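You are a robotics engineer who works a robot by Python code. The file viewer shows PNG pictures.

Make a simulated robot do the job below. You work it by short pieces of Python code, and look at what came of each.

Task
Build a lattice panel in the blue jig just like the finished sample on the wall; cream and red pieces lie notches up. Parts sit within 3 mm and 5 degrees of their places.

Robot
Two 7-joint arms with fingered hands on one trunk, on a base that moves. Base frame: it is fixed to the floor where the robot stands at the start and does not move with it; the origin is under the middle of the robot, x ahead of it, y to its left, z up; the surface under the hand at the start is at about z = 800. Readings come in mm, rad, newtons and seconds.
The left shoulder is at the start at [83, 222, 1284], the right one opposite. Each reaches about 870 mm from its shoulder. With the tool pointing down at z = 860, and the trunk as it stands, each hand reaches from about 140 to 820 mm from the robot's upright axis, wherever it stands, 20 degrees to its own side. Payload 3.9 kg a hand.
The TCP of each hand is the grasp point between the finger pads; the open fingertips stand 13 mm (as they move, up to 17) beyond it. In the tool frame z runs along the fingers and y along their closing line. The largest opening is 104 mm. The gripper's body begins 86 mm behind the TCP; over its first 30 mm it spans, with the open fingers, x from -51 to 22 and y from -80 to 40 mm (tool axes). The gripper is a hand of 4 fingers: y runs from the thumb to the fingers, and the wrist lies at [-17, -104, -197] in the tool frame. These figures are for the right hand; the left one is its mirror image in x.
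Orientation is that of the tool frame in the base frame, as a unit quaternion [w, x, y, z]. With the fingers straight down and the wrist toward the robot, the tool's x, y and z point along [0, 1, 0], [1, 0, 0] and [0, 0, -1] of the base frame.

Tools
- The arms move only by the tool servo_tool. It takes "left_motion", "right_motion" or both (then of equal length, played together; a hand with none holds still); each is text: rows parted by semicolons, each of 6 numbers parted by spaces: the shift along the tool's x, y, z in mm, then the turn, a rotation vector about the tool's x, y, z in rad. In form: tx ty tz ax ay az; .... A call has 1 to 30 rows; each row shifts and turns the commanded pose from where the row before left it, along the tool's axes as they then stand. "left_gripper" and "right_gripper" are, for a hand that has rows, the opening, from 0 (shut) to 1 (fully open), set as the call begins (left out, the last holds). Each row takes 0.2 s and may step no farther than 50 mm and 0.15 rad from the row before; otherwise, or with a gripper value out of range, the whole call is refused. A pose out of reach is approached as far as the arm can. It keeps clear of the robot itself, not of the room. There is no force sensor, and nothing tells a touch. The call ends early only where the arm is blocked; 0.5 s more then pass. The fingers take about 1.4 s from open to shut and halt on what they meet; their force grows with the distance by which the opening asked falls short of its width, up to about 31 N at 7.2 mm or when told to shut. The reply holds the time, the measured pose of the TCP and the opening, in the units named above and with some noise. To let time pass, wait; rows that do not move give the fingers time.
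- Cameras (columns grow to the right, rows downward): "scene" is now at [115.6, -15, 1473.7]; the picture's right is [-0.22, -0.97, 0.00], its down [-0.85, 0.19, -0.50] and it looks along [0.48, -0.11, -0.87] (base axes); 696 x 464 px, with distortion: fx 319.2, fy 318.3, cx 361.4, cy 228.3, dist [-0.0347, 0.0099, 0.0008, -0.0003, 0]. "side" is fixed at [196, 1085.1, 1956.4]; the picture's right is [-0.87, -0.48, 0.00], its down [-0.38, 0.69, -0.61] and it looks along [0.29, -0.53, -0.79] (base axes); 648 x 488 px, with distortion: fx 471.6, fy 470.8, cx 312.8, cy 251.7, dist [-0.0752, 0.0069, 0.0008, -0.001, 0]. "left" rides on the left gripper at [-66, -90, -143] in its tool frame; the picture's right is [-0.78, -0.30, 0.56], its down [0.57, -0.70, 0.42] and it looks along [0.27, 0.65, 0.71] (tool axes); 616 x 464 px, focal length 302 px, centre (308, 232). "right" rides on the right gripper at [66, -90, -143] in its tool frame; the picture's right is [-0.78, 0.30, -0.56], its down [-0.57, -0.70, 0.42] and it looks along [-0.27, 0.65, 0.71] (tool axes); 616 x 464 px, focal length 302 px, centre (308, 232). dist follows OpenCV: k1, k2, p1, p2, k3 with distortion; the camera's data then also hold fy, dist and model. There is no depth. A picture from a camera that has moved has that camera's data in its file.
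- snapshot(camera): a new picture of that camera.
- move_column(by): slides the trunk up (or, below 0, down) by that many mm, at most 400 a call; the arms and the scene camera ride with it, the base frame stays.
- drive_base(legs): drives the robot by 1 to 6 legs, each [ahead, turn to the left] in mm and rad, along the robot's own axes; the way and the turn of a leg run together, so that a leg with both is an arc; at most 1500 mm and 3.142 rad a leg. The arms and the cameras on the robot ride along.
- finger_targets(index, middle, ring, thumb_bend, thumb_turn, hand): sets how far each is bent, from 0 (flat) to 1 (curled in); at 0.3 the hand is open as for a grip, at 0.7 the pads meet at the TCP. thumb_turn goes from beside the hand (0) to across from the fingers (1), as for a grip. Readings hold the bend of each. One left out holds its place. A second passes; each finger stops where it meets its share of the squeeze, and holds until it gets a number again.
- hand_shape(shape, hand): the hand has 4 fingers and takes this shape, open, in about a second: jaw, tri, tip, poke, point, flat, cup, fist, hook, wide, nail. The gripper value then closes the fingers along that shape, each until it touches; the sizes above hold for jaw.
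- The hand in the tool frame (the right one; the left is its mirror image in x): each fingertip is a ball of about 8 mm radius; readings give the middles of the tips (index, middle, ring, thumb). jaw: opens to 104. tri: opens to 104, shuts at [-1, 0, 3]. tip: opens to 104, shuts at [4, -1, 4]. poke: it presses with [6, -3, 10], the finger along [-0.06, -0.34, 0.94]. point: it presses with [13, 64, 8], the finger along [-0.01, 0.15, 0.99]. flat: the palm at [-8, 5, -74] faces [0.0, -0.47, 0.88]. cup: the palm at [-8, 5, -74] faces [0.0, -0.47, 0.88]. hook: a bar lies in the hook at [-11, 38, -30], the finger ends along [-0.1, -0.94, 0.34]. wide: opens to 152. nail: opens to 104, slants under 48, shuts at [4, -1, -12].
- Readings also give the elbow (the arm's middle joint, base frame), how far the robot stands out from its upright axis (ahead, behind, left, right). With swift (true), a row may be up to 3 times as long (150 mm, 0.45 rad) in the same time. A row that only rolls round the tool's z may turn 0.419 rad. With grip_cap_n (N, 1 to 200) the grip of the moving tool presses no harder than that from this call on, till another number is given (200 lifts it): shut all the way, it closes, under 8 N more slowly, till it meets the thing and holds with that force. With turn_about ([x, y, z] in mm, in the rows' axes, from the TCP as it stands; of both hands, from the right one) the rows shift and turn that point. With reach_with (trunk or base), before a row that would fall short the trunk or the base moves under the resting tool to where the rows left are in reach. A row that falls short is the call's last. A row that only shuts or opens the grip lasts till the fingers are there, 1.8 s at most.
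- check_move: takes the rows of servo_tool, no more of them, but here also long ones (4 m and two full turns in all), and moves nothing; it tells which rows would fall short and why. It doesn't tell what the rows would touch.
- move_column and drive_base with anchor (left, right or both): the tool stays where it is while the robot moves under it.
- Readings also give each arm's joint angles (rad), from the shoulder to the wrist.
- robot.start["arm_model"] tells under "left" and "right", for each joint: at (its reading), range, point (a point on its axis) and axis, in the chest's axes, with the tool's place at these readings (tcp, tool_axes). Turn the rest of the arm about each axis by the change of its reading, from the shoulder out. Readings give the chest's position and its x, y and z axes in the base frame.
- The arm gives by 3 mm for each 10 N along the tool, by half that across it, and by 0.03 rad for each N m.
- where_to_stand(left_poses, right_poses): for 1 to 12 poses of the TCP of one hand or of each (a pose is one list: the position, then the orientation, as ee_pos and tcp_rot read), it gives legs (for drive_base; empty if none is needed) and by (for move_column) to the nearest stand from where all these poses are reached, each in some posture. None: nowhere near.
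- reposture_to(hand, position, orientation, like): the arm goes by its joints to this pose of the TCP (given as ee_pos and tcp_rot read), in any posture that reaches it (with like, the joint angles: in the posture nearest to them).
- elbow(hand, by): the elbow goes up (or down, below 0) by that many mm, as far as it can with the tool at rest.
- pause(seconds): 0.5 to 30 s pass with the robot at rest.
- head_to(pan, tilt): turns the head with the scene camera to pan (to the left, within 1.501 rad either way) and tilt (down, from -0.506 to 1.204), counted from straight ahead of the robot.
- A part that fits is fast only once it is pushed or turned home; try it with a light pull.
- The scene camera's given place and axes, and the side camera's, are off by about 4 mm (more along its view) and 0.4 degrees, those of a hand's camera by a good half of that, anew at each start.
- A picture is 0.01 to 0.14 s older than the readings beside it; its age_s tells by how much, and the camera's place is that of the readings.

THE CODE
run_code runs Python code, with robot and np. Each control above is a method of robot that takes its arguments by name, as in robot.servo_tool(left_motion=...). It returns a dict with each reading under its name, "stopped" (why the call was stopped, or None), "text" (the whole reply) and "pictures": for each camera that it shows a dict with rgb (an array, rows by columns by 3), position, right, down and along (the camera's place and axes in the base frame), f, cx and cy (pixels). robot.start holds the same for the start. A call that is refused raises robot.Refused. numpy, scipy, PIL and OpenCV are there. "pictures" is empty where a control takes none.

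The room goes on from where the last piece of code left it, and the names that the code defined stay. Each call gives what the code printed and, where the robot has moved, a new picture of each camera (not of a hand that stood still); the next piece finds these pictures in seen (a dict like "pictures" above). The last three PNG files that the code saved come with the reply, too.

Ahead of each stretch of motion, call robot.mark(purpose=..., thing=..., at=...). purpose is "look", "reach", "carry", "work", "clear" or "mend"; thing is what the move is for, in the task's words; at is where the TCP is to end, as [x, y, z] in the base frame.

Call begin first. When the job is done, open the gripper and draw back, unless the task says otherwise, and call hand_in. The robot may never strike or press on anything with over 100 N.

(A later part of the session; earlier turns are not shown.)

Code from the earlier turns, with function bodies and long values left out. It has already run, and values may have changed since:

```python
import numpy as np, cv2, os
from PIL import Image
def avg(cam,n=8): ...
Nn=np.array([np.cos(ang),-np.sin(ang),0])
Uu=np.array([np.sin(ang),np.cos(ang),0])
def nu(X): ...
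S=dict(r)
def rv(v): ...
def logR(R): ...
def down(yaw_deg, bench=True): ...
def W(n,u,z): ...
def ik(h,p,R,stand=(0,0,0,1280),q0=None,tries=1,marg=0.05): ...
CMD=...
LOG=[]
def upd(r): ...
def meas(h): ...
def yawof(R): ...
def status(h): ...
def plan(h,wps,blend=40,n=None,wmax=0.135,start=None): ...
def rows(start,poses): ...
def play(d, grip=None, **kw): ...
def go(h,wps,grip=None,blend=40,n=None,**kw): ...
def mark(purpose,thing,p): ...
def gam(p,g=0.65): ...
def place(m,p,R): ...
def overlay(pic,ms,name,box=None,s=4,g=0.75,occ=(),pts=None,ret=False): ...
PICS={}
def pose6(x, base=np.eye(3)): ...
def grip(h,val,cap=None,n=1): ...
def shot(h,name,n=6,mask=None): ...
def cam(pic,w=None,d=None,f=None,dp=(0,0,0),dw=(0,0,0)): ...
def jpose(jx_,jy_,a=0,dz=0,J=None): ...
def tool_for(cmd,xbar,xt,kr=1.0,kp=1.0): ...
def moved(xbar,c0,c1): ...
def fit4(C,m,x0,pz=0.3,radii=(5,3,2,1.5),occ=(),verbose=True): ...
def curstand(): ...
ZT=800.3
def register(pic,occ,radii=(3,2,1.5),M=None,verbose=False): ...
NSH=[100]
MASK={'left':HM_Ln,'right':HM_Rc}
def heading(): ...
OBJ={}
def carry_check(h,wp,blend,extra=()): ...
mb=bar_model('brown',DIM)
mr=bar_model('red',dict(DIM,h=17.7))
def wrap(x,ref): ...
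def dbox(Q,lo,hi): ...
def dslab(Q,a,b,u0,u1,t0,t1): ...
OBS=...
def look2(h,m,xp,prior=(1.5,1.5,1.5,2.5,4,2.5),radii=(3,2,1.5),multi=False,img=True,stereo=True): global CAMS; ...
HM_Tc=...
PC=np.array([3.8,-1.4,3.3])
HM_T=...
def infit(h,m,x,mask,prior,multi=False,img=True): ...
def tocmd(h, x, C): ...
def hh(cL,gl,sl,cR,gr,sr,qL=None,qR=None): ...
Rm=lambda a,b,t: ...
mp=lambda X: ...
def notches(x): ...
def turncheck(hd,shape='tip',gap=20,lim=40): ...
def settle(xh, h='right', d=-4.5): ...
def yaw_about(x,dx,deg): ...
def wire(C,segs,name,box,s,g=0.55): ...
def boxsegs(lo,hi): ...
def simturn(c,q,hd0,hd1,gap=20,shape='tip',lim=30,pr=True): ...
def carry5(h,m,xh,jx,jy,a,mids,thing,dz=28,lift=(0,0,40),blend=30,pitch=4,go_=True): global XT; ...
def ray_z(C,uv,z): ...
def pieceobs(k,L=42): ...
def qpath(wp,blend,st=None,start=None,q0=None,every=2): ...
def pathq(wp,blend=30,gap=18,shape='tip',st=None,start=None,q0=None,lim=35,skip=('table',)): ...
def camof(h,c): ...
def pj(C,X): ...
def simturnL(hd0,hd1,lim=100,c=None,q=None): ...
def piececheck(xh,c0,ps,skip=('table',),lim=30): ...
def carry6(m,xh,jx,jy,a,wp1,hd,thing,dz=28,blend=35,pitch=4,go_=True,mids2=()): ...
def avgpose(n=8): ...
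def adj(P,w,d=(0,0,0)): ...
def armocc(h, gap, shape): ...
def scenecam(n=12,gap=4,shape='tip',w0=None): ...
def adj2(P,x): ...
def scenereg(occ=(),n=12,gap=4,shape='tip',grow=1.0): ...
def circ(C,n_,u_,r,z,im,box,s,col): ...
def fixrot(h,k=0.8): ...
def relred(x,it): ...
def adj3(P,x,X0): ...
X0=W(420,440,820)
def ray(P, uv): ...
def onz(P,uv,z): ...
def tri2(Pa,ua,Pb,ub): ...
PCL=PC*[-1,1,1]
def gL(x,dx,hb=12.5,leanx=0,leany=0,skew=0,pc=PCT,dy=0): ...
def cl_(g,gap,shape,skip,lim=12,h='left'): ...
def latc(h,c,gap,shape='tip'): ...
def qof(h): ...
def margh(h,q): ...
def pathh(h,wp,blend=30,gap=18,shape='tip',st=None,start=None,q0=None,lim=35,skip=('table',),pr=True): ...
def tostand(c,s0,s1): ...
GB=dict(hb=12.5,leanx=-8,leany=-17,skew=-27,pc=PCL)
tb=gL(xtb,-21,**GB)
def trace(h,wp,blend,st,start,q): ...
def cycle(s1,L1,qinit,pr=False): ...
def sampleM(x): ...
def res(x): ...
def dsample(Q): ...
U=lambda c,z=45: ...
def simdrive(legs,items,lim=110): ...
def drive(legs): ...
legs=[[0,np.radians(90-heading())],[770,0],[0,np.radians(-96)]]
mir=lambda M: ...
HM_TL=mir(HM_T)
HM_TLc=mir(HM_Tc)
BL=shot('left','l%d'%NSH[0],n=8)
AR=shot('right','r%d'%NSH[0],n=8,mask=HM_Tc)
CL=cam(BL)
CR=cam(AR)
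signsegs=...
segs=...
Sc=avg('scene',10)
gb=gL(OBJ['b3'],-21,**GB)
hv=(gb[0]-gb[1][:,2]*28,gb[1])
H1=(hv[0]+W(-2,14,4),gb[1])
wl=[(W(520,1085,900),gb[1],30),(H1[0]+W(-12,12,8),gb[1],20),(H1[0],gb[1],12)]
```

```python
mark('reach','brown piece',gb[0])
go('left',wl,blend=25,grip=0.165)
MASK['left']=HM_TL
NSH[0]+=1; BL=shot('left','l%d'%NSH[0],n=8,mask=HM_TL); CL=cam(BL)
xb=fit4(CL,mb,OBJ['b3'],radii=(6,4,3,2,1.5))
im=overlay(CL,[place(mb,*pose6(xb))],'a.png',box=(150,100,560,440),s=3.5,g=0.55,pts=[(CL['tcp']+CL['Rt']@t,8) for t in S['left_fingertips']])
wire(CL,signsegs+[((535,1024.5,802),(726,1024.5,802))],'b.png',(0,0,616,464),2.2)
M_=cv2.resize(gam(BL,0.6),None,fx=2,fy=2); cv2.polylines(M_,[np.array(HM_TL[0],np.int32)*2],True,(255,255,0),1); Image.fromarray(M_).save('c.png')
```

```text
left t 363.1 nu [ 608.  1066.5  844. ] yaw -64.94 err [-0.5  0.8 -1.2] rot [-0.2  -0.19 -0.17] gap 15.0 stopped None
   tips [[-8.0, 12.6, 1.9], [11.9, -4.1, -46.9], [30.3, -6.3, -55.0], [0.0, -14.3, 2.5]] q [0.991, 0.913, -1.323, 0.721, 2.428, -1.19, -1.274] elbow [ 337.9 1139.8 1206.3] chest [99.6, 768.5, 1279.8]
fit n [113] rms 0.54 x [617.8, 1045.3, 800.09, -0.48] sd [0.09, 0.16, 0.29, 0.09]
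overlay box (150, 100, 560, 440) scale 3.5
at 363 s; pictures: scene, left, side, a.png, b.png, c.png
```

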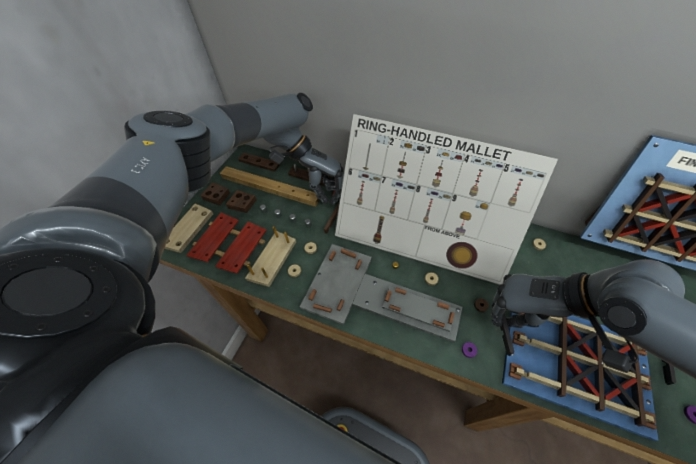

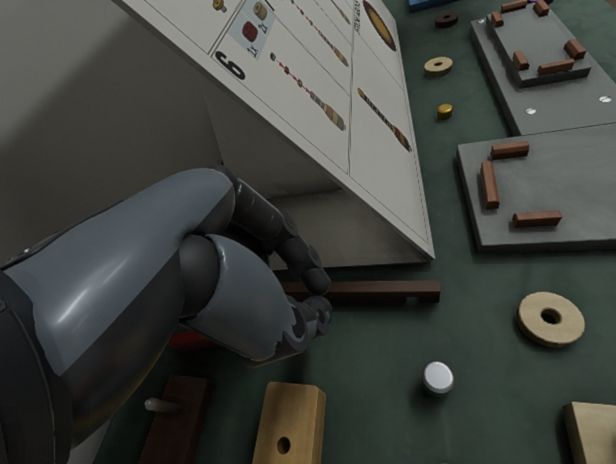

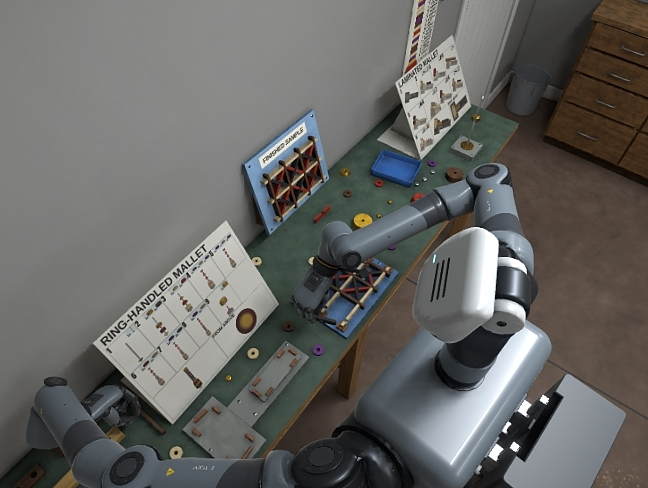

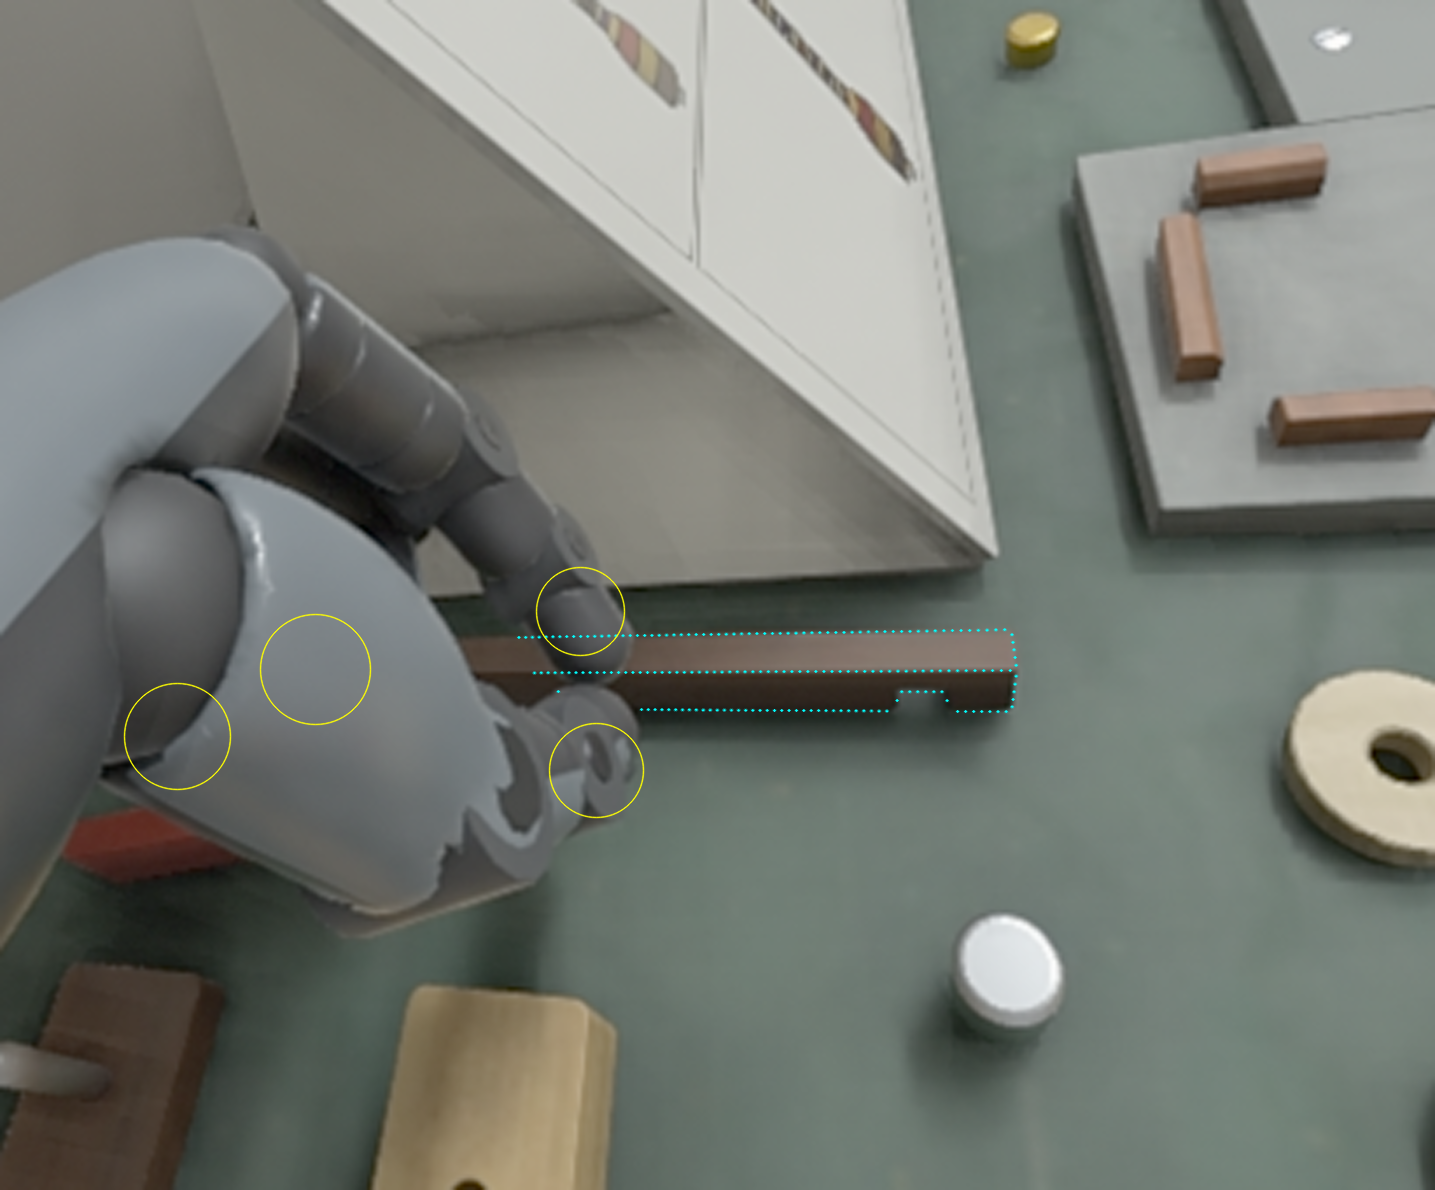

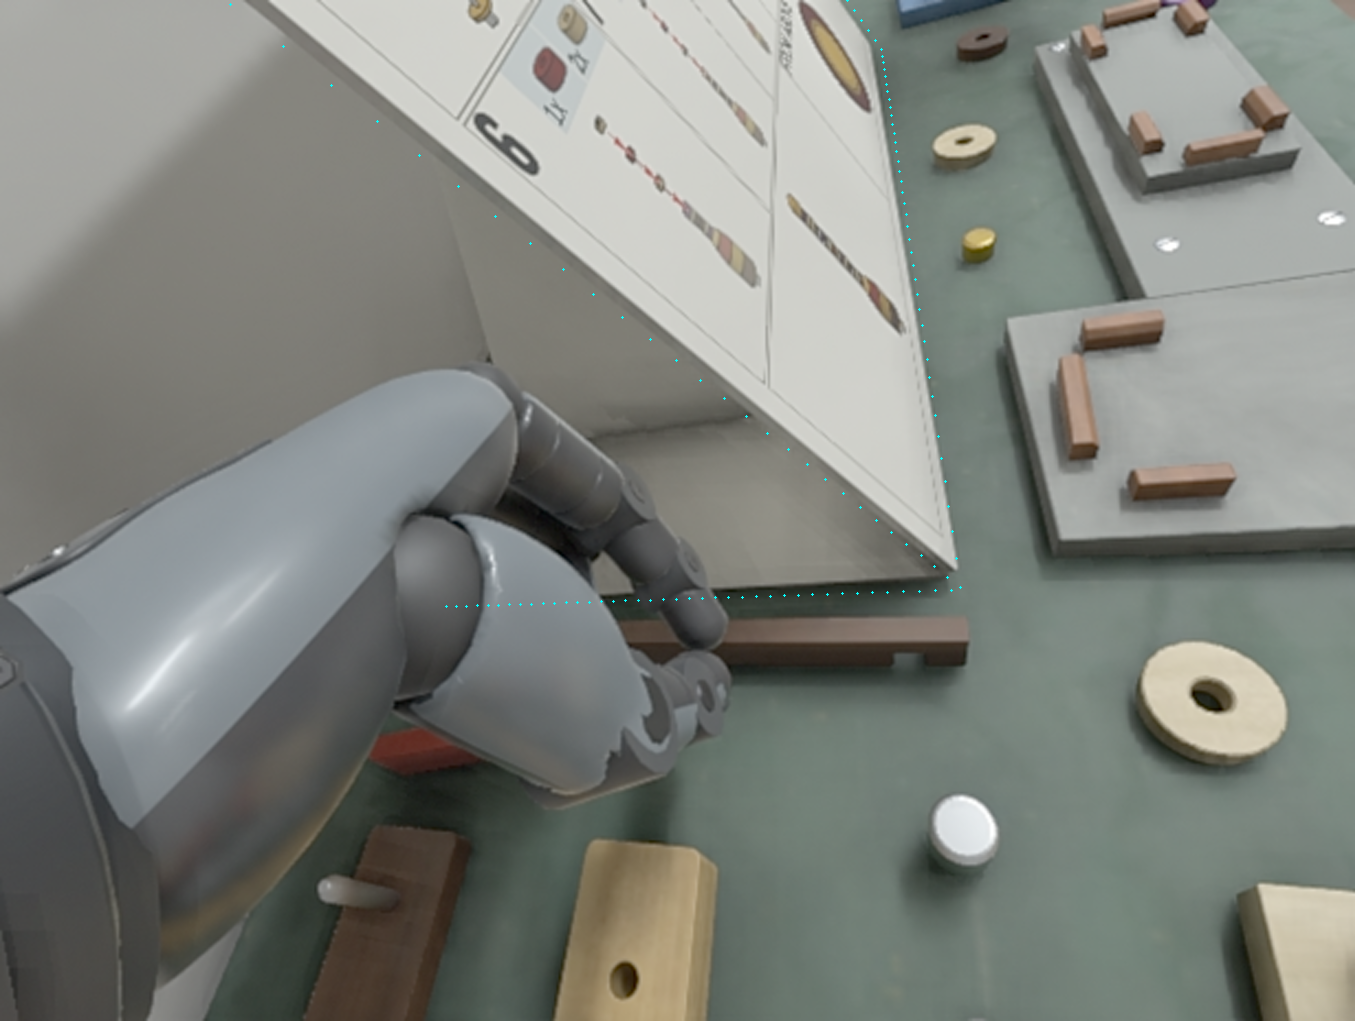

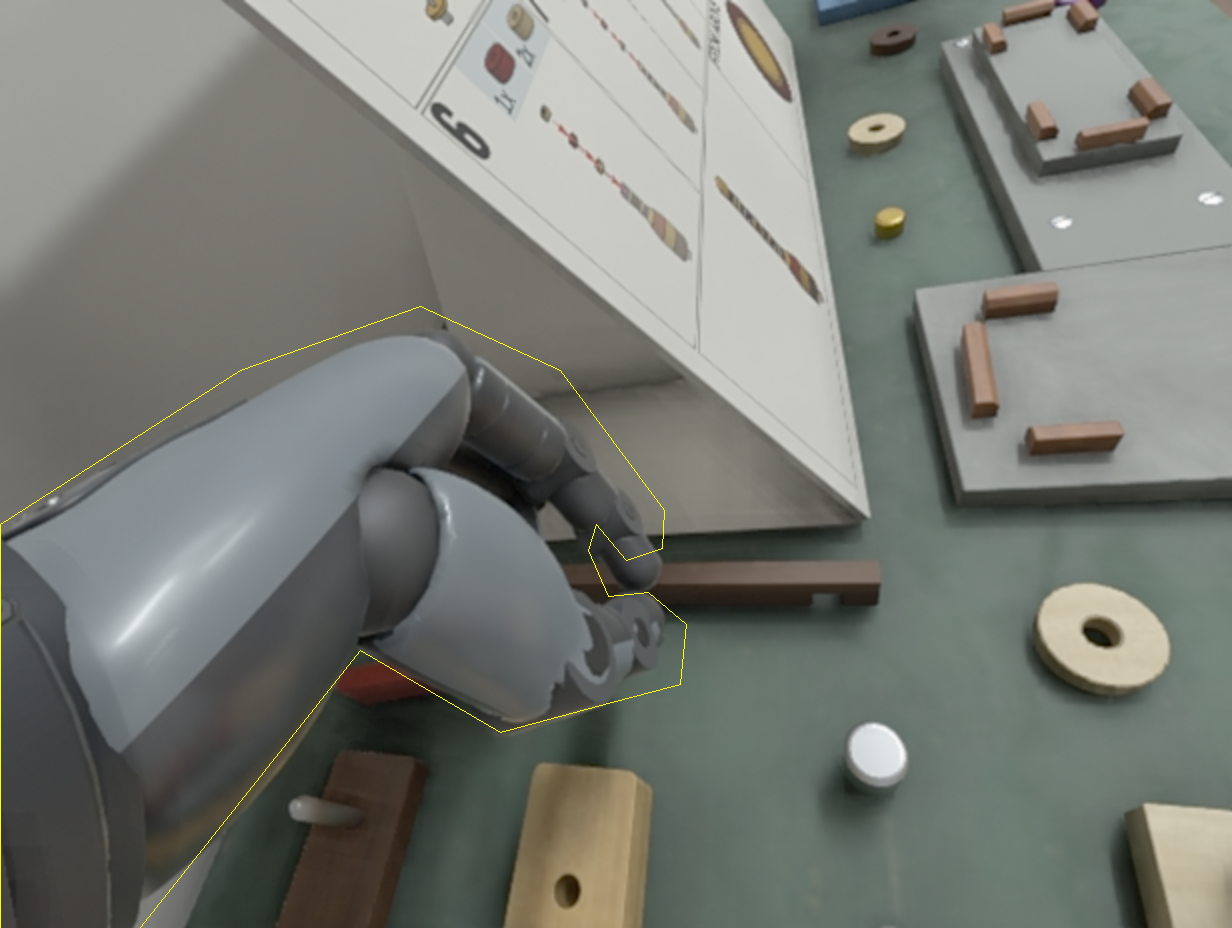

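```python
upd(robot.pause(seconds=0.5)); status('left'); print(S['left_bend'],S['right_bend'])
NSH[0]+=1; BL=shot('left','l%d'%NSH[0],n=4,mask=HM_TL); CL=cam(BL)
overlay(CL,[place(mb,*pose6(xb))],'a.png',box=(250,220,400,360),s=7,g=0.55,pts=[(CL['tcp']+CL['Rt']@t,8) for t in S['left_fingertips']])
print([(L['clock'],L['right_finger_gap'],L['right_bend']) for L in LOG[-12:]])
```

```text
left t 363.6 nu [ 608.1 1066.1  843.8] yaw -64.94 err [-0.4  0.5 -1.4] rot [-0.2  -0.19 -0.17] gap 16.8 stopped None
   tips [[-7.9, 14.2, 3.3], [10.3, -3.9, -46.2], [29.7, -7.4, -53.4], [0.1, -16.9, 3.5]] q [0.991, 0.913, -1.323, 0.723, 2.428, -1.189, -1.274] elbow [ 337.9 1139.8 1206.3] chest [99.7, 768.4, 1279.8]
[0.64, 0.93, 0.95, 0.64, 1.0] [0.69, 1.0, 1.0, 0.69, 1.0]
overlay box (250, 220, 400, 360) scale 7.0
[(335.5, 6.0, [0.7, 1.0, 1.0, 0.67, 1.0]), (336.6, 6.0, [0.7, 1.0, 1.0, 0.67, 1.0]), (337.1, 6.0, [0.7, 1.0, 1.0, 0.67, 1.0]), (337.9, 6.0, [0.7, 1.0, 1.0, 0.67, 1.0]), (338.7, 8.4, [0.69, 1.0, 1.0, 0.67, 1.0]), (339.6, 15.8, [0.67, 0.96, 0.98, 0.64, 1.0]), (341.0, 14.4, [0.65, 0.93, 0.95, 0.63, 1.0]), (343.3, 16.3, [0.63, 0.93, 0.95, 0.64, 1.0]), (344.5, 16.3, [0.63, 0.93, 0.95, 0.64, 1.0]), (346.0, 0.7, [0.69, 0.97, 0.99, 0.69, 1.0]), (349.1, 0.6, [0.69, 1.0, 1.0, 0.69, 1.0]), (363.1, 0.3, [0.69, 1.0, 1.0, 0.69, 1.0])]
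at 364 s; pictures: scene, side, a.png
```

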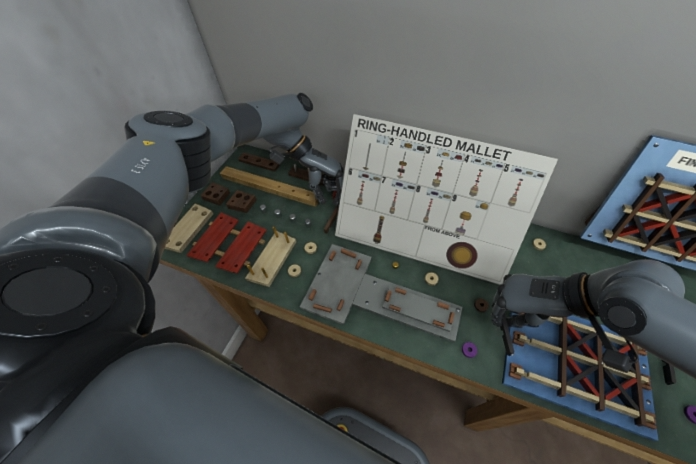

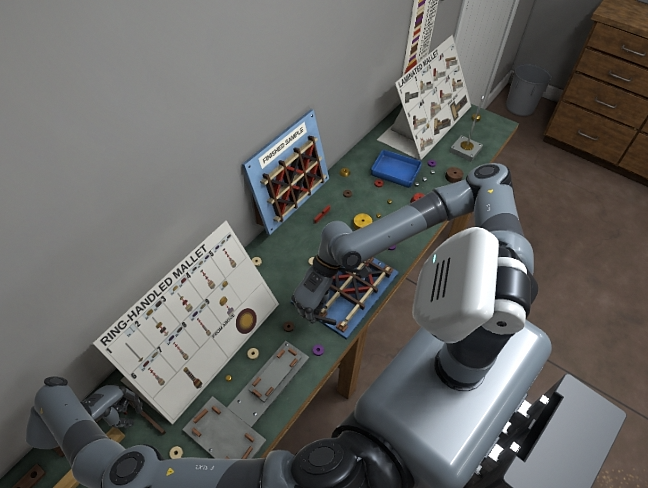

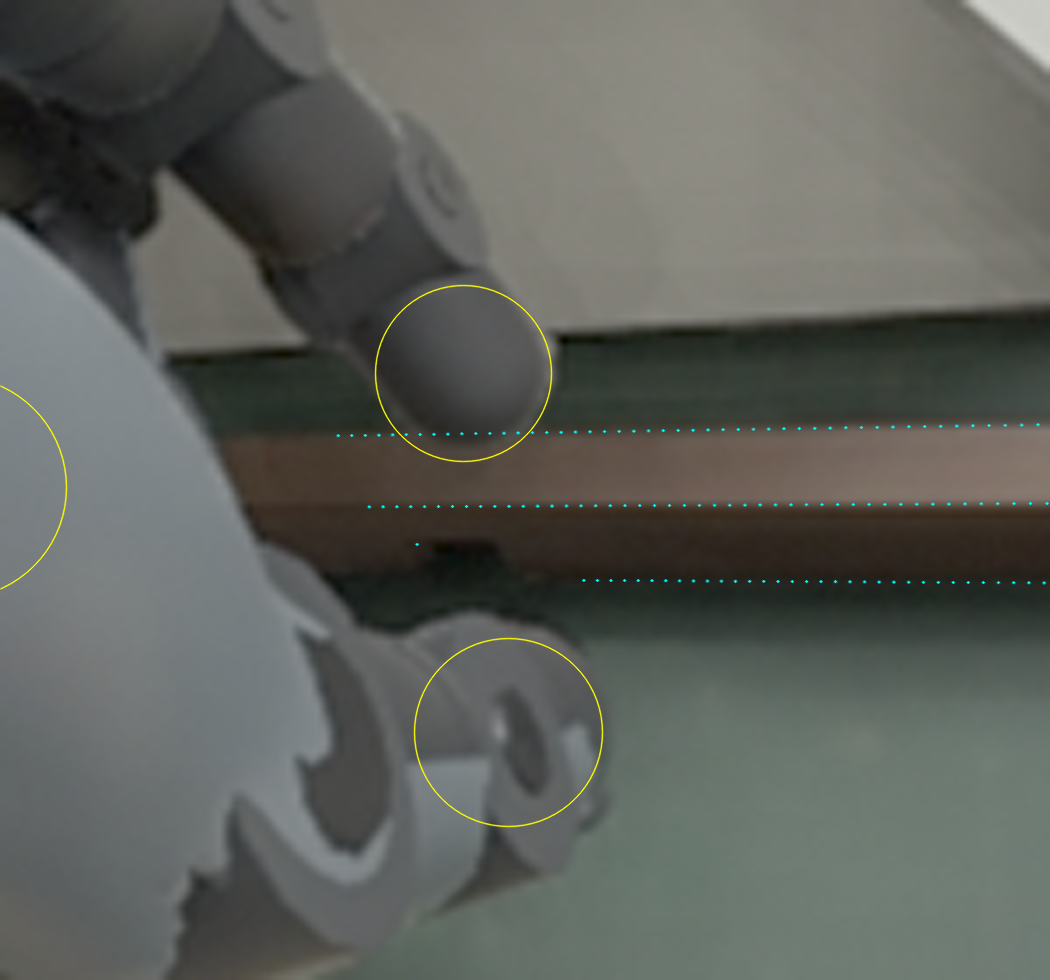

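```python
PCR=PC.copy(); HM_TR=HM_T; HM_TRc=HM_Tc
def usehand(h):
    global PC,HM_T,HM_Tc
    PC,HM_T,HM_Tc=(PCR,HM_TR,HM_TRc) if h=='right' else (PCL,HM_TL,HM_TLc)
usehand('left')
xb=fit4(CL,mb,xb,radii=(3,2,1.5)); xb[2]=ZT; OBJ['b3']=xb.copy()
OBS['signR']=lambda Q:np.minimum(dslab(Q,(532,800),(691,1064),800,1020,0,6),dslab(Q,(538,800),(697,1064),596,800,0,12))
OBS['footR']=lambda Q:dbox(Q,(535,596,790),(726,1022.5,803.5))
GB['hb']=12.8
gb=gL(xb,-21,**GB); H2=(gb[0]-gb[1][:,2]*19,gb[1]); H3=(gb[0]-gb[1][:,2]*11,gb[1])
print(cl_(H2,17,'tip',(),25),cl_(H3,17,'tip',(),25),cl_(gb,17,'tip',(),25))
fixrot('left',0.5)
go('left',[(H2[0]+W(0,-1,2),gb[1],8),(H3[0]+W(0,-0.8,0),gb[1],6)],blend=4)
x1,pc,C=infit('left',mb,xb,HM_T,[2,2,0.5,2,0.7,0.3]); print(np.round(x1-xb,1))
```

```text
fit n [122] rms 0.55 x [617.57, 1045.04, 799.87, -0.68] sd [0.09, 0.15, 0.29, 0.07]
{'table': (21.5, 'thumb'), 'signR': (10.8, 'index'), 'footR': (20.8, 'index'), 'b3': (8.6, 'index')} {'table': (14.0, 'thumb'), 'signR': (12.4, 'index'), 'footR': (13.3, 'index'), 'b3': (4.7, 'index')} {'table': (3.6, 'thumb'), 'signR': (14.8, 'index'), 'footR': (3.2, 'index'), 'beam': (24.7, 'thumb'), 'b3': (3.2, 'thumb'), 'r6': (16.7, 'ring')}
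left t 365.1 nu [ 604.8 1046.3  824.2] yaw -64.94 err [ 0.2 -0.3 -1.2] rot [-0.2  -0.19  0.01] gap 16.9 stopped None
   tips [[-7.9, 14.2, 3.3], [10.3, -3.9, -46.2], [29.7, -7.4, -53.4], [0.1, -16.9, 3.5]] q [0.969, 0.883, -1.318, 0.742, 2.41, -1.14, -1.26] elbow [ 335.9 1132.3 1194. ] chest [99.6, 768.5, 1279.8]
fit n [102] rms 0.49 x [617.81, 1045.91, 799.7, -0.39, 0.15, -0.23] sd [0.09, 0.25, 0.45, 0.13, 0.39, 0.27]
 pinch at [-17.8  -0.3  23.7] axis [ 0.854  0.428 -0.297] up [-0.326 -0.004 -0.945] score 0.71
overlay box (139, 246, 470, 371) scale 4.5
[ 0.2  0.9 -0.6  0.3  0.2 -0.2]
at 365 s; pictures: scene, left, side, a.png
```

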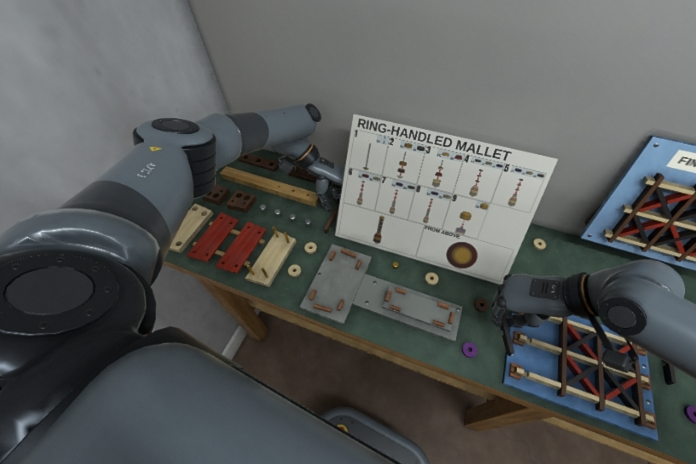

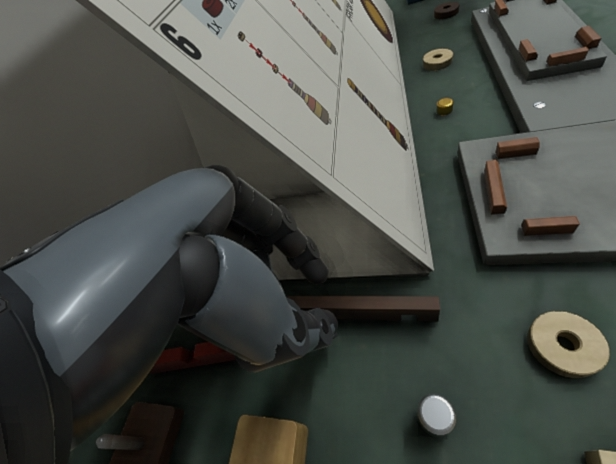

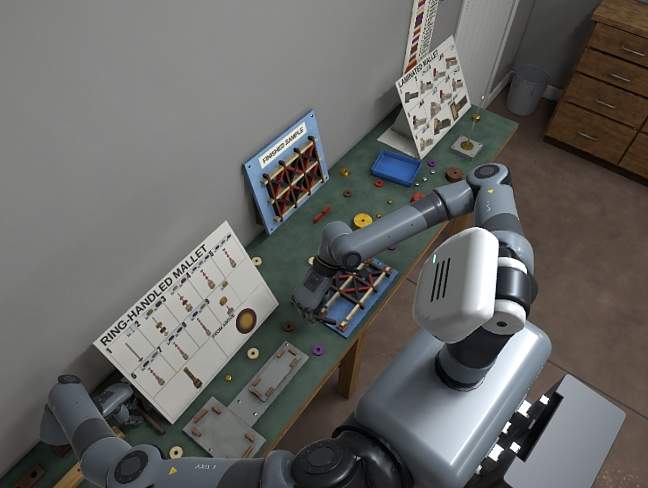

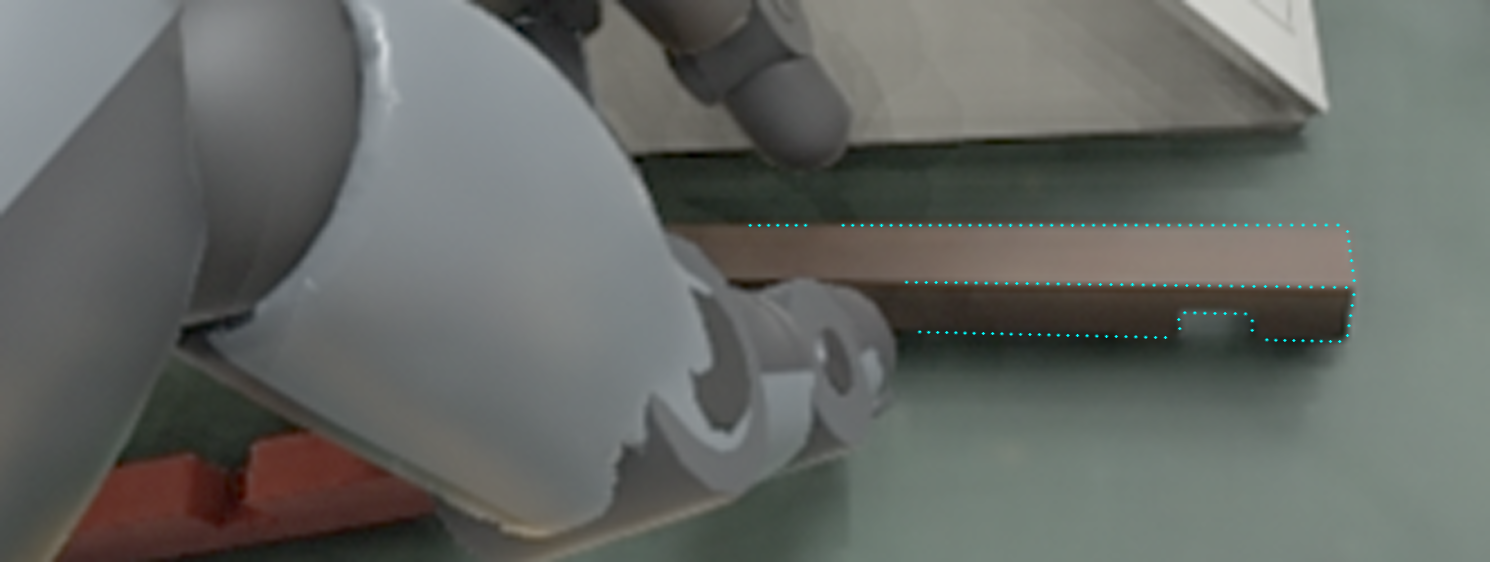

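```python
c=CMD['left']; p,R=pose6(x1)
go('left',[(c[0]+R@[-3.2,0.2,-10.7],c[1],5)])
x1,pc,C=infit('left',mb,x1,HM_T,[2,2,0.5,2,0.7,0.3],img=False)
assert abs(pc[1])<1.8 and -23.5<pc[0]<-18.5 and 11.3<pc[2]<14.2 and abs(x1[4])<3
grip('left',0,12,n=2); x1[4]=x1[5]=0
x2,pc,C=infit('left',mb,x1,HM_Tc,[2,2,0.7,4,4,1.5],multi=True); xh=tocmd('left',x2,C)
```

```text
left t 366.0 nu [ 602.  1046.8  815.4] yaw -64.94 err [ 0.6 -0.   0.7] rot [-0.2  -0.19  0.01] gap 16.9 stopped None
   tips [[-7.9, 14.2, 3.3], [10.3, -3.9, -46.2], [29.7, -7.4, -53.4], [0.1, -16.9, 3.5]] q [0.951, 0.855, -1.304, 0.703, 2.403, -1.141, -1.283] elbow [ 337.6 1126.5 1185.4] chest [99.7, 768.4, 1279.8]
fit n [108] rms 0.47 x [617.73, 1045.59, 799.01, -0.31, 0.57, -0.44] sd [0.07, 0.24, 0.42, 0.14, 0.34, 0.27]
 pinch at [-20.7   0.7  14.2] axis [ 0.854  0.428 -0.297] up [-0.33   0.002 -0.944] score 0.77
left t 367.3 nu [ 602.  1046.8  815.4] yaw -64.94 err [ 0.6 -0.   0.7] rot [-0.2  -0.19  0.01] gap 3.9 stopped None
   tips [[-7.1, 7.6, 3.7], [10.9, -3.5, -50.6], [29.7, -6.4, -57.6], [3.1, -10.0, 1.5]] q [0.951, 0.857, -1.304, 0.705, 2.403, -1.141, -1.283] elbow [ 338.1 1128.5 1185.8] chest [99.7, 768.5, 1279.8]
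   [ 0.81 89.97] [ 618.68 1040.9   798.93   -8.51   -7.1    -0.3 ]
   [ 0.81 89.94] [ 618.69 1040.91  798.95   -8.51   -7.07   -0.31]
   [ 0.81 89.86] [ 618.7  1040.94  799.01   -8.49   -7.06   -0.36]
fit n [92] rms 0.30 x [618.67, 1040.81, 798.76, -8.54, -7.09, -0.27] sd [0.14, 0.24, 0.57, 0.21, 0.25, 0.52]
 pinch at [-22.3   0.3  14.6] axis [ 0.788  0.553 -0.272] up [-0.255 -0.109 -0.961] score 0.81
overlay box (136, 220, 461, 377) scale 4.5
at 367 s; pictures: scene, left, side, a.png
```

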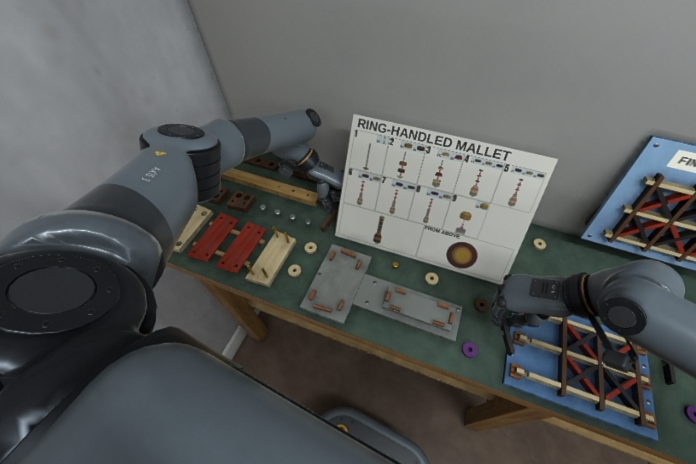

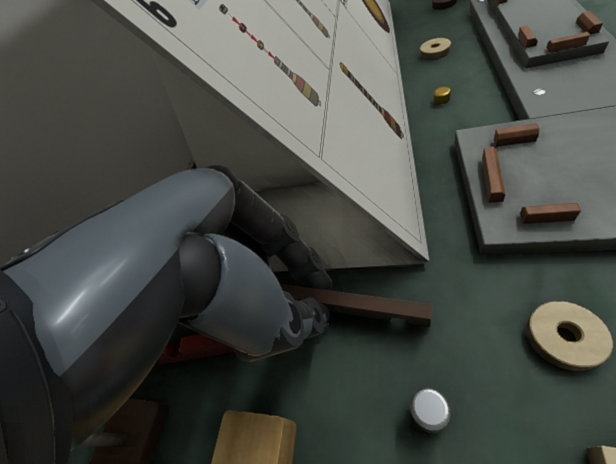

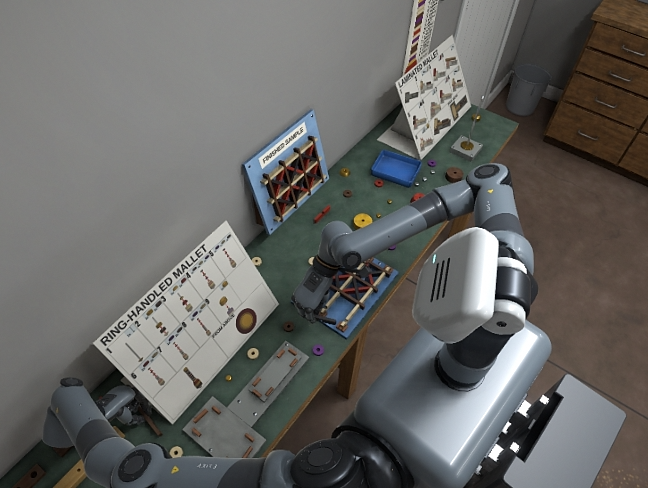

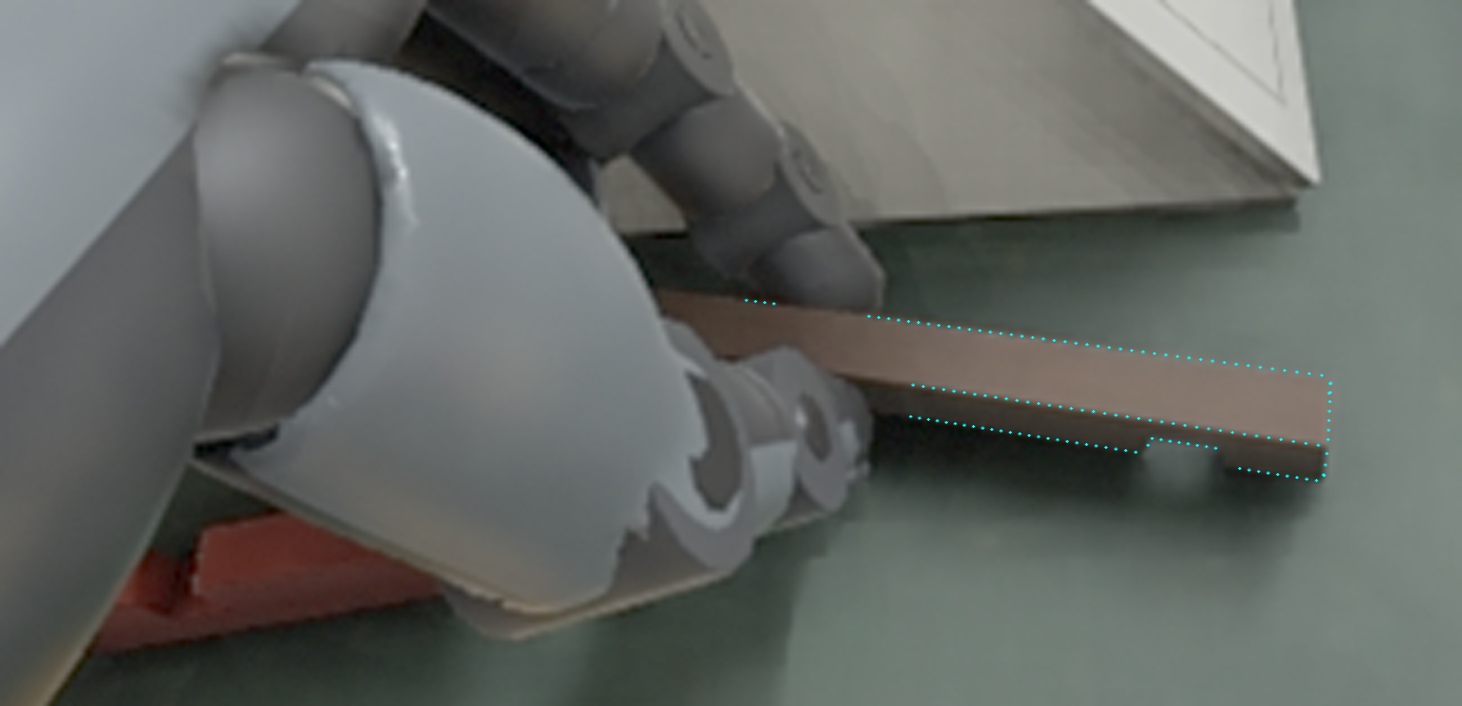

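```python
def barcheck(xh,c0,ps,L=80,skip=('table','b3'),lim=30):
    worst={}
    for c in ps:
        p,R=pose6(moved(xh,c0,c)); X=np.array([p+R@[s,0,z] for s in np.linspace(-L,L,17) for z in(4,14)]); Q=np.c_[X@Nn,X@Uu,X[:,2]]
        for k,f in OBS.items():
            if k not in skip: worst[k]=min(worst.get(k,999),round(float(f(Q).min()-5),1))
    print('   bar',{k:v for k,v in worst.items() if v<lim})
c=CMD['left']; cB=c; xB=xh.copy()
wl=[(c[0]+W(3,6,14),c[1],7),(c[0]+W(2,24,36),c[1],12)]
q=pathh('left',wl,8,4,skip=('table','b3'),lim=30); barcheck(xh,c,plan('left',wl,8))
assert carry_check('left',wl,8)
mark('carry','brown piece',tb[0])
go('left',wl,blend=8)
x2,pc,C=infit('left',mb,moved(xh,c,CMD['left']),HM_Tc,[2,2,1.5,4,4,3],multi=True); xh=tocmd('left',x2,C)
```

```text
6 rows q [ 0.98  0.96 -1.31  0.79  2.42 -1.18 -1.25] marg 0.44 dq 0.03 e 0.2 |q6|min 1.15 elbow [ 332. 1150. 1209.] {'signR': (12.1, 'index'), 'footR': (10.3, 'index'), 'beam': (27.1, 'thumb'), 'r6': (18.4, 'ring')}
   bar {'signR': 28.5, 'footR': 3.3, 'steel': 20.9, 'r6': 13.0}
6 every row is in reach
left t 368.9 nu [ 602.1 1070.2  851. ] yaw -65.08 err [-1.3 -0.6  0.3] rot [-0.16  0.16 -0.13] gap 1.7 stopped None
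   tips [[-7.1, 7.6, 3.7], [11.1, -3.2, -58.3], [29.6, -4.2, -65.0], [0.9, -9.4, 2.1]] q [0.986, 0.953, -1.332, 0.775, 2.438, -1.183, -1.262] elbow [ 334.2 1146.9 1209.8] chest [99.4, 769.3, 1280.3]
   [ 0.85 96.45] [ 619.31 1064.62  833.58   -5.86   -5.01   -1.43]
   [ 0.85 96.18] [ 619.3  1064.63  833.61   -5.88   -5.03   -1.38]
   [ 0.85 95.87] [ 619.27 1064.61  833.61   -5.96   -5.04   -1.22]
fit n [105] rms 0.40 x [619.13, 1063.98, 831.97, -6.04, -4.85, -1.08] sd [0.21, 0.36, 0.91, 0.36, 0.22, 0.89]
 pinch at [-21.5   1.9  17.5] axis [ 0.804  0.514 -0.3  ] up [-0.299 -0.086 -0.95 ] score 0.87
overlay box (135, 225, 462, 372) scale 4.5
at 369 s; pictures: scene, left, side, a.png
```

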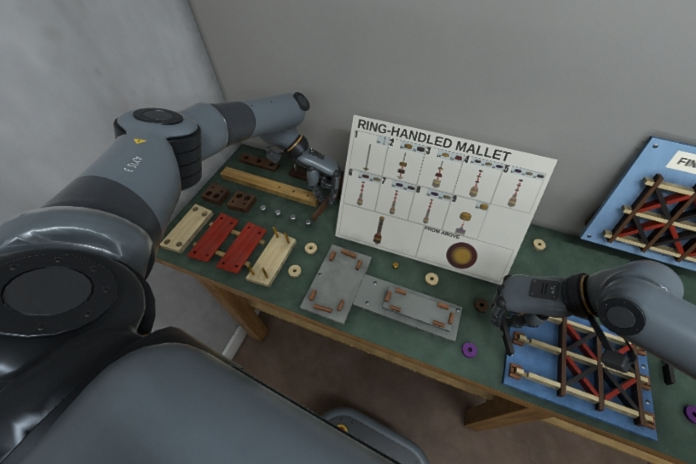

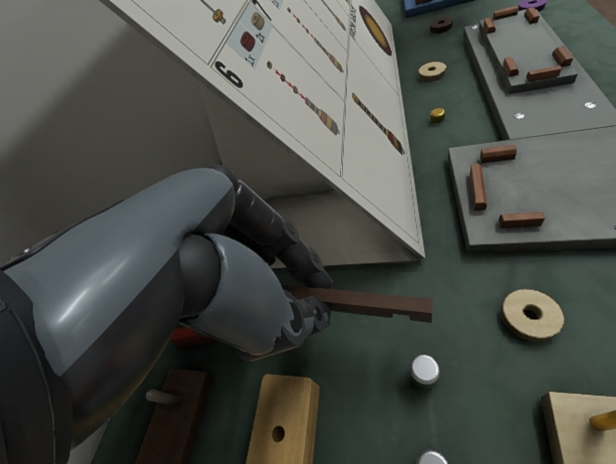

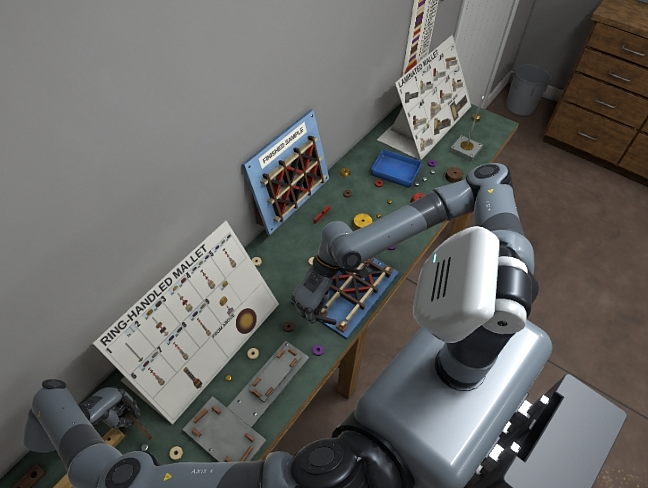

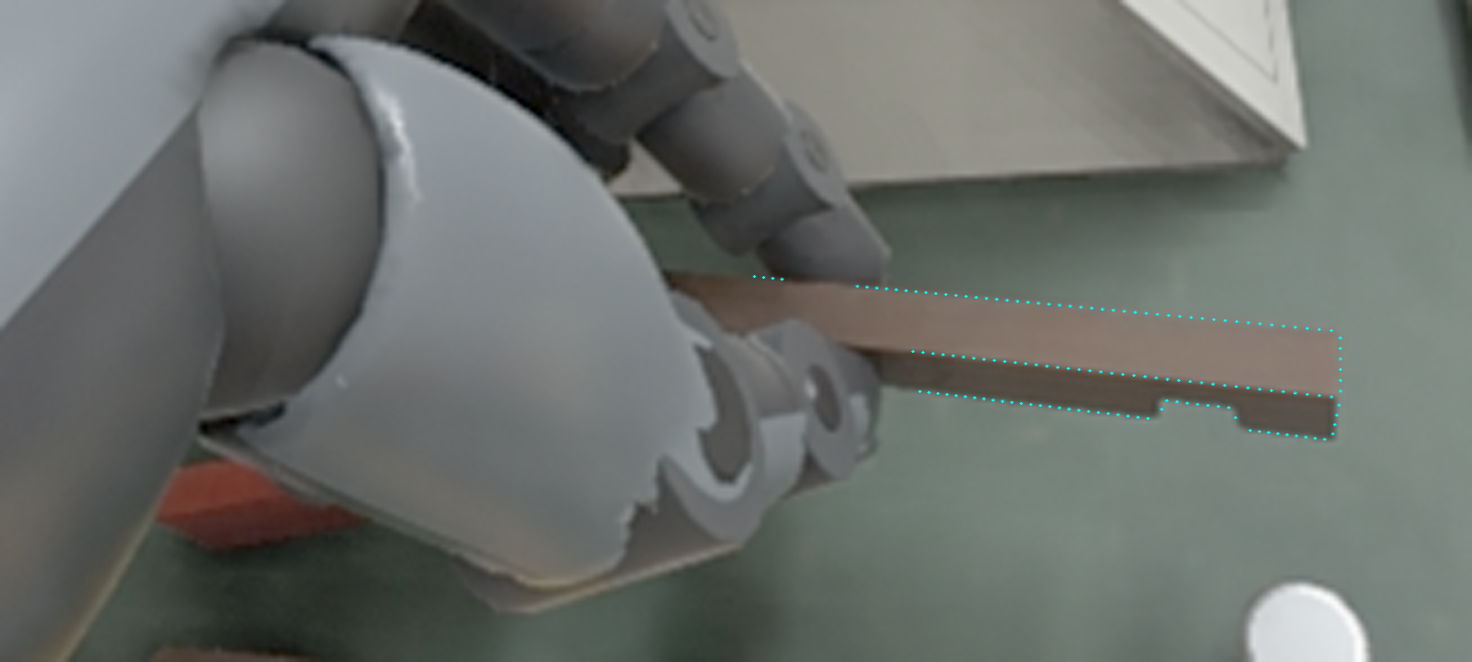

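```python
xh[2]+=2.0; xh[1]+=0.8; xh[5]=-0.7
c=CMD['left']; XT=jpose(102,0,90,0); XT[3]-=180
xa_=XT.copy(); xa_[2]+=30; hov=tool_for(c,xh,xa_); print(nu(hov[0]),yawof(hov[1]),latc('left',(hov[0]-[0,0,27],hov[1]),3))
wl=[(W(530,1082,885),c[1],30),(W(425,1040,895),Rm(c[1],hov[1],0.5),45),(W(405,800,892),hov[1]),(hov[0]+[0,0,16],hov[1],45),(hov[0],hov[1],15)]
q=pathh('left',wl,45,4,skip=('table','b3'),lim=40); pl=plan('left',wl,45); barcheck(xh,c,pl,lim=45)
CP=(W(400,350,915),down(58)); wr=[(CP[0],CP[1],35)]; pathh('right',wr,30,4); pr=plan('right',wr,30); pr=pr+[pr[-1]]*(len(pl)-len(pr))
qL=qof('left'); qR=qof('right'); ds=[]
for a,b in zip(pl,pr):
    e1,qL=ik('left',*a,curstand(),q0=qL); e2,qR=ik('right',*b,curstand(),q0=qR); ds.append(hh(a,4,'tip',b,4,'tip',qL,qR))
print(min(ds))
t=robot.check_move(left_motion=rows(c,pl),right_motion=rows(CMD['right'],pr))['text']; print(t.split('\n')[0])
print(carry_check('left',wl,45,[(hov[0]-[0,0,28],hov[1])]))
```

```text
[404.7 544.6 859.5] -59.1575609338363 {'index': 5.0, 'middle': 17.5, 'thumb': 5.2}
   18 rows q [ 1.12  0.36 -1.61  1.62  0.89 -0.63  0.9 ] marg 0.28 dq 0.36 e 0.3 |q6|min 0.35 elbow [ 369.  986. 1166.] {'signR': (17.8, 'index'), 'beam': (35.4, 'thumb'), 'block': (36.3, 'thumb')}
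   bar {'signR': 28.1, 'beam': 40.9, 'steel': 27.8, 'block': 30.9, 'r6': 21.9}
   9 rows q [ 0.55  1.72 -1.04  1.89  2.31 -0.68 -1.25] marg 0.32 dq 0.10 e 0.2 |q6|min 0.64 elbow [  75.  259. 1318.] {}
(121.1, 'index', 'index')
every row is in reach
19 left hand would fall short: row 17, 18, 19 (row 17: the arm would meet the other arm; short by 7.0 mm and 0.0 rad; the last pose is in reach with the trunk moved by -100.0 mm; with reach_with the robot looks for a place from which the rows are in reach)
False
at 369 s; pictures: scene, side
```

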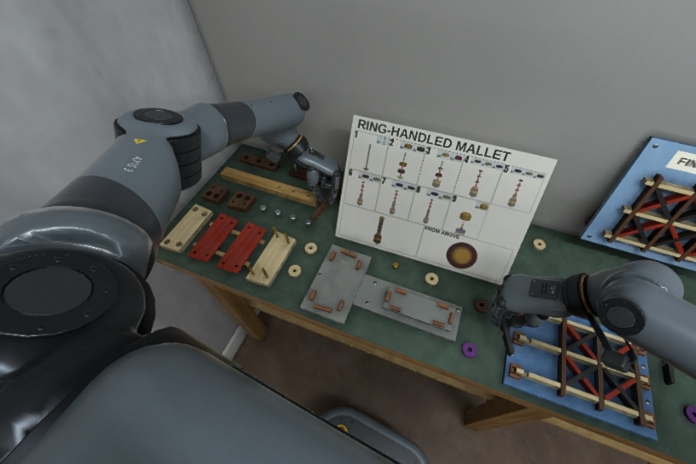

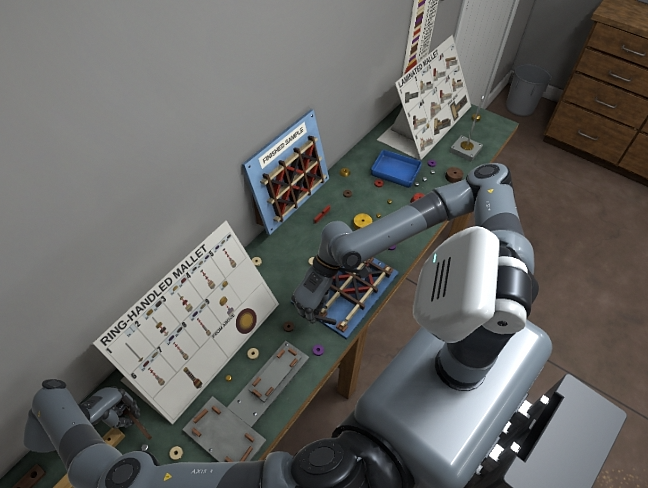

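```python
mark('carry','brown piece',hov[0]-[0,0,28])
play({'left':pl,'right':pr}); status('left'); status('right')
OBS.pop('b3')
MASK['left']=HM_TLc; HM_K=[[(186,262),(330,262),(330,310),(186,310)]]; MASK['right']=HM_TRc+HM_K
xp=wrap(moved(xh,c,CMD['left']),XT)
xh=look2('left',mb,xp,prior=(3,3,3,3,4,3),radii=(6,4,3,2,1.5)); notches(xh)
```

```text
left t 372.9 nu [402.5 545.2 862. ] yaw -59.52 err [-2.2  0.6  2.5] rot [-0.39  0.31 -0.32] gap 3.3 stopped None
   tips [[-7.1, 7.6, 3.7], [11.2, -2.5, -57.4], [29.6, -4.2, -65.0], [0.4, -9.4, 2.0]] q [1.11, 0.37, -1.599, 1.627, 0.89, -0.637, 0.88] elbow [ 366.7  988.3 1163.1] chest [100.2, 769.5, 1278.3]
right t 372.9 nu [399.9 348.7 914.6] yaw 58.19 err [-0.1 -1.3 -0.4] rot [ 0.28 -0.22  0.19] gap 0.0 stopped None
   tips [[7.1, 7.2, 3.4], [-10.6, -3.0, -56.7], [-30.0, -5.0, -64.1], [0.2, -9.3, 3.5]] q [0.536, 1.721, -1.016, 1.883, 2.321, -0.686, -1.269] elbow [  71.2  258.4 1318.1] chest [100.2, 769.5, 1278.3]
 reg left [-1.1 -0.5  0.6] [-0.07 -0.01  0.1 ]
 reg right [-0.3 -0.4 -0.5] [ 0.07 -0.05  0.  ]
fit n [54, 116] rms 0.89 x [419.65, 541.07, 845.06, -0.25, -8.36, 1.71] sd [0.07, 0.13, 0.11, 0.11, 0.4, 0.11]
 in tool [16.5 12.7 10.6] axis [ 0.817  0.511 -0.266] up [-0.194 -0.19  -0.962] pinch at [-21.9   0.3  13.6] score 0.35
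overlay box (139, 243, 467, 353) scale 4.5
overlay box (136, 48, 361, 193) scale 6.5
-68 [100.72  69.77  34.79] [102.03  69.51  43.69]
0 [100.86   1.8   32.76] [102.17   1.54  41.66]
68 [101.01 -66.17  30.74] [102.32 -66.43  39.64]
at 373 s; pictures: scene, right, left, side, a.png, b.png
```

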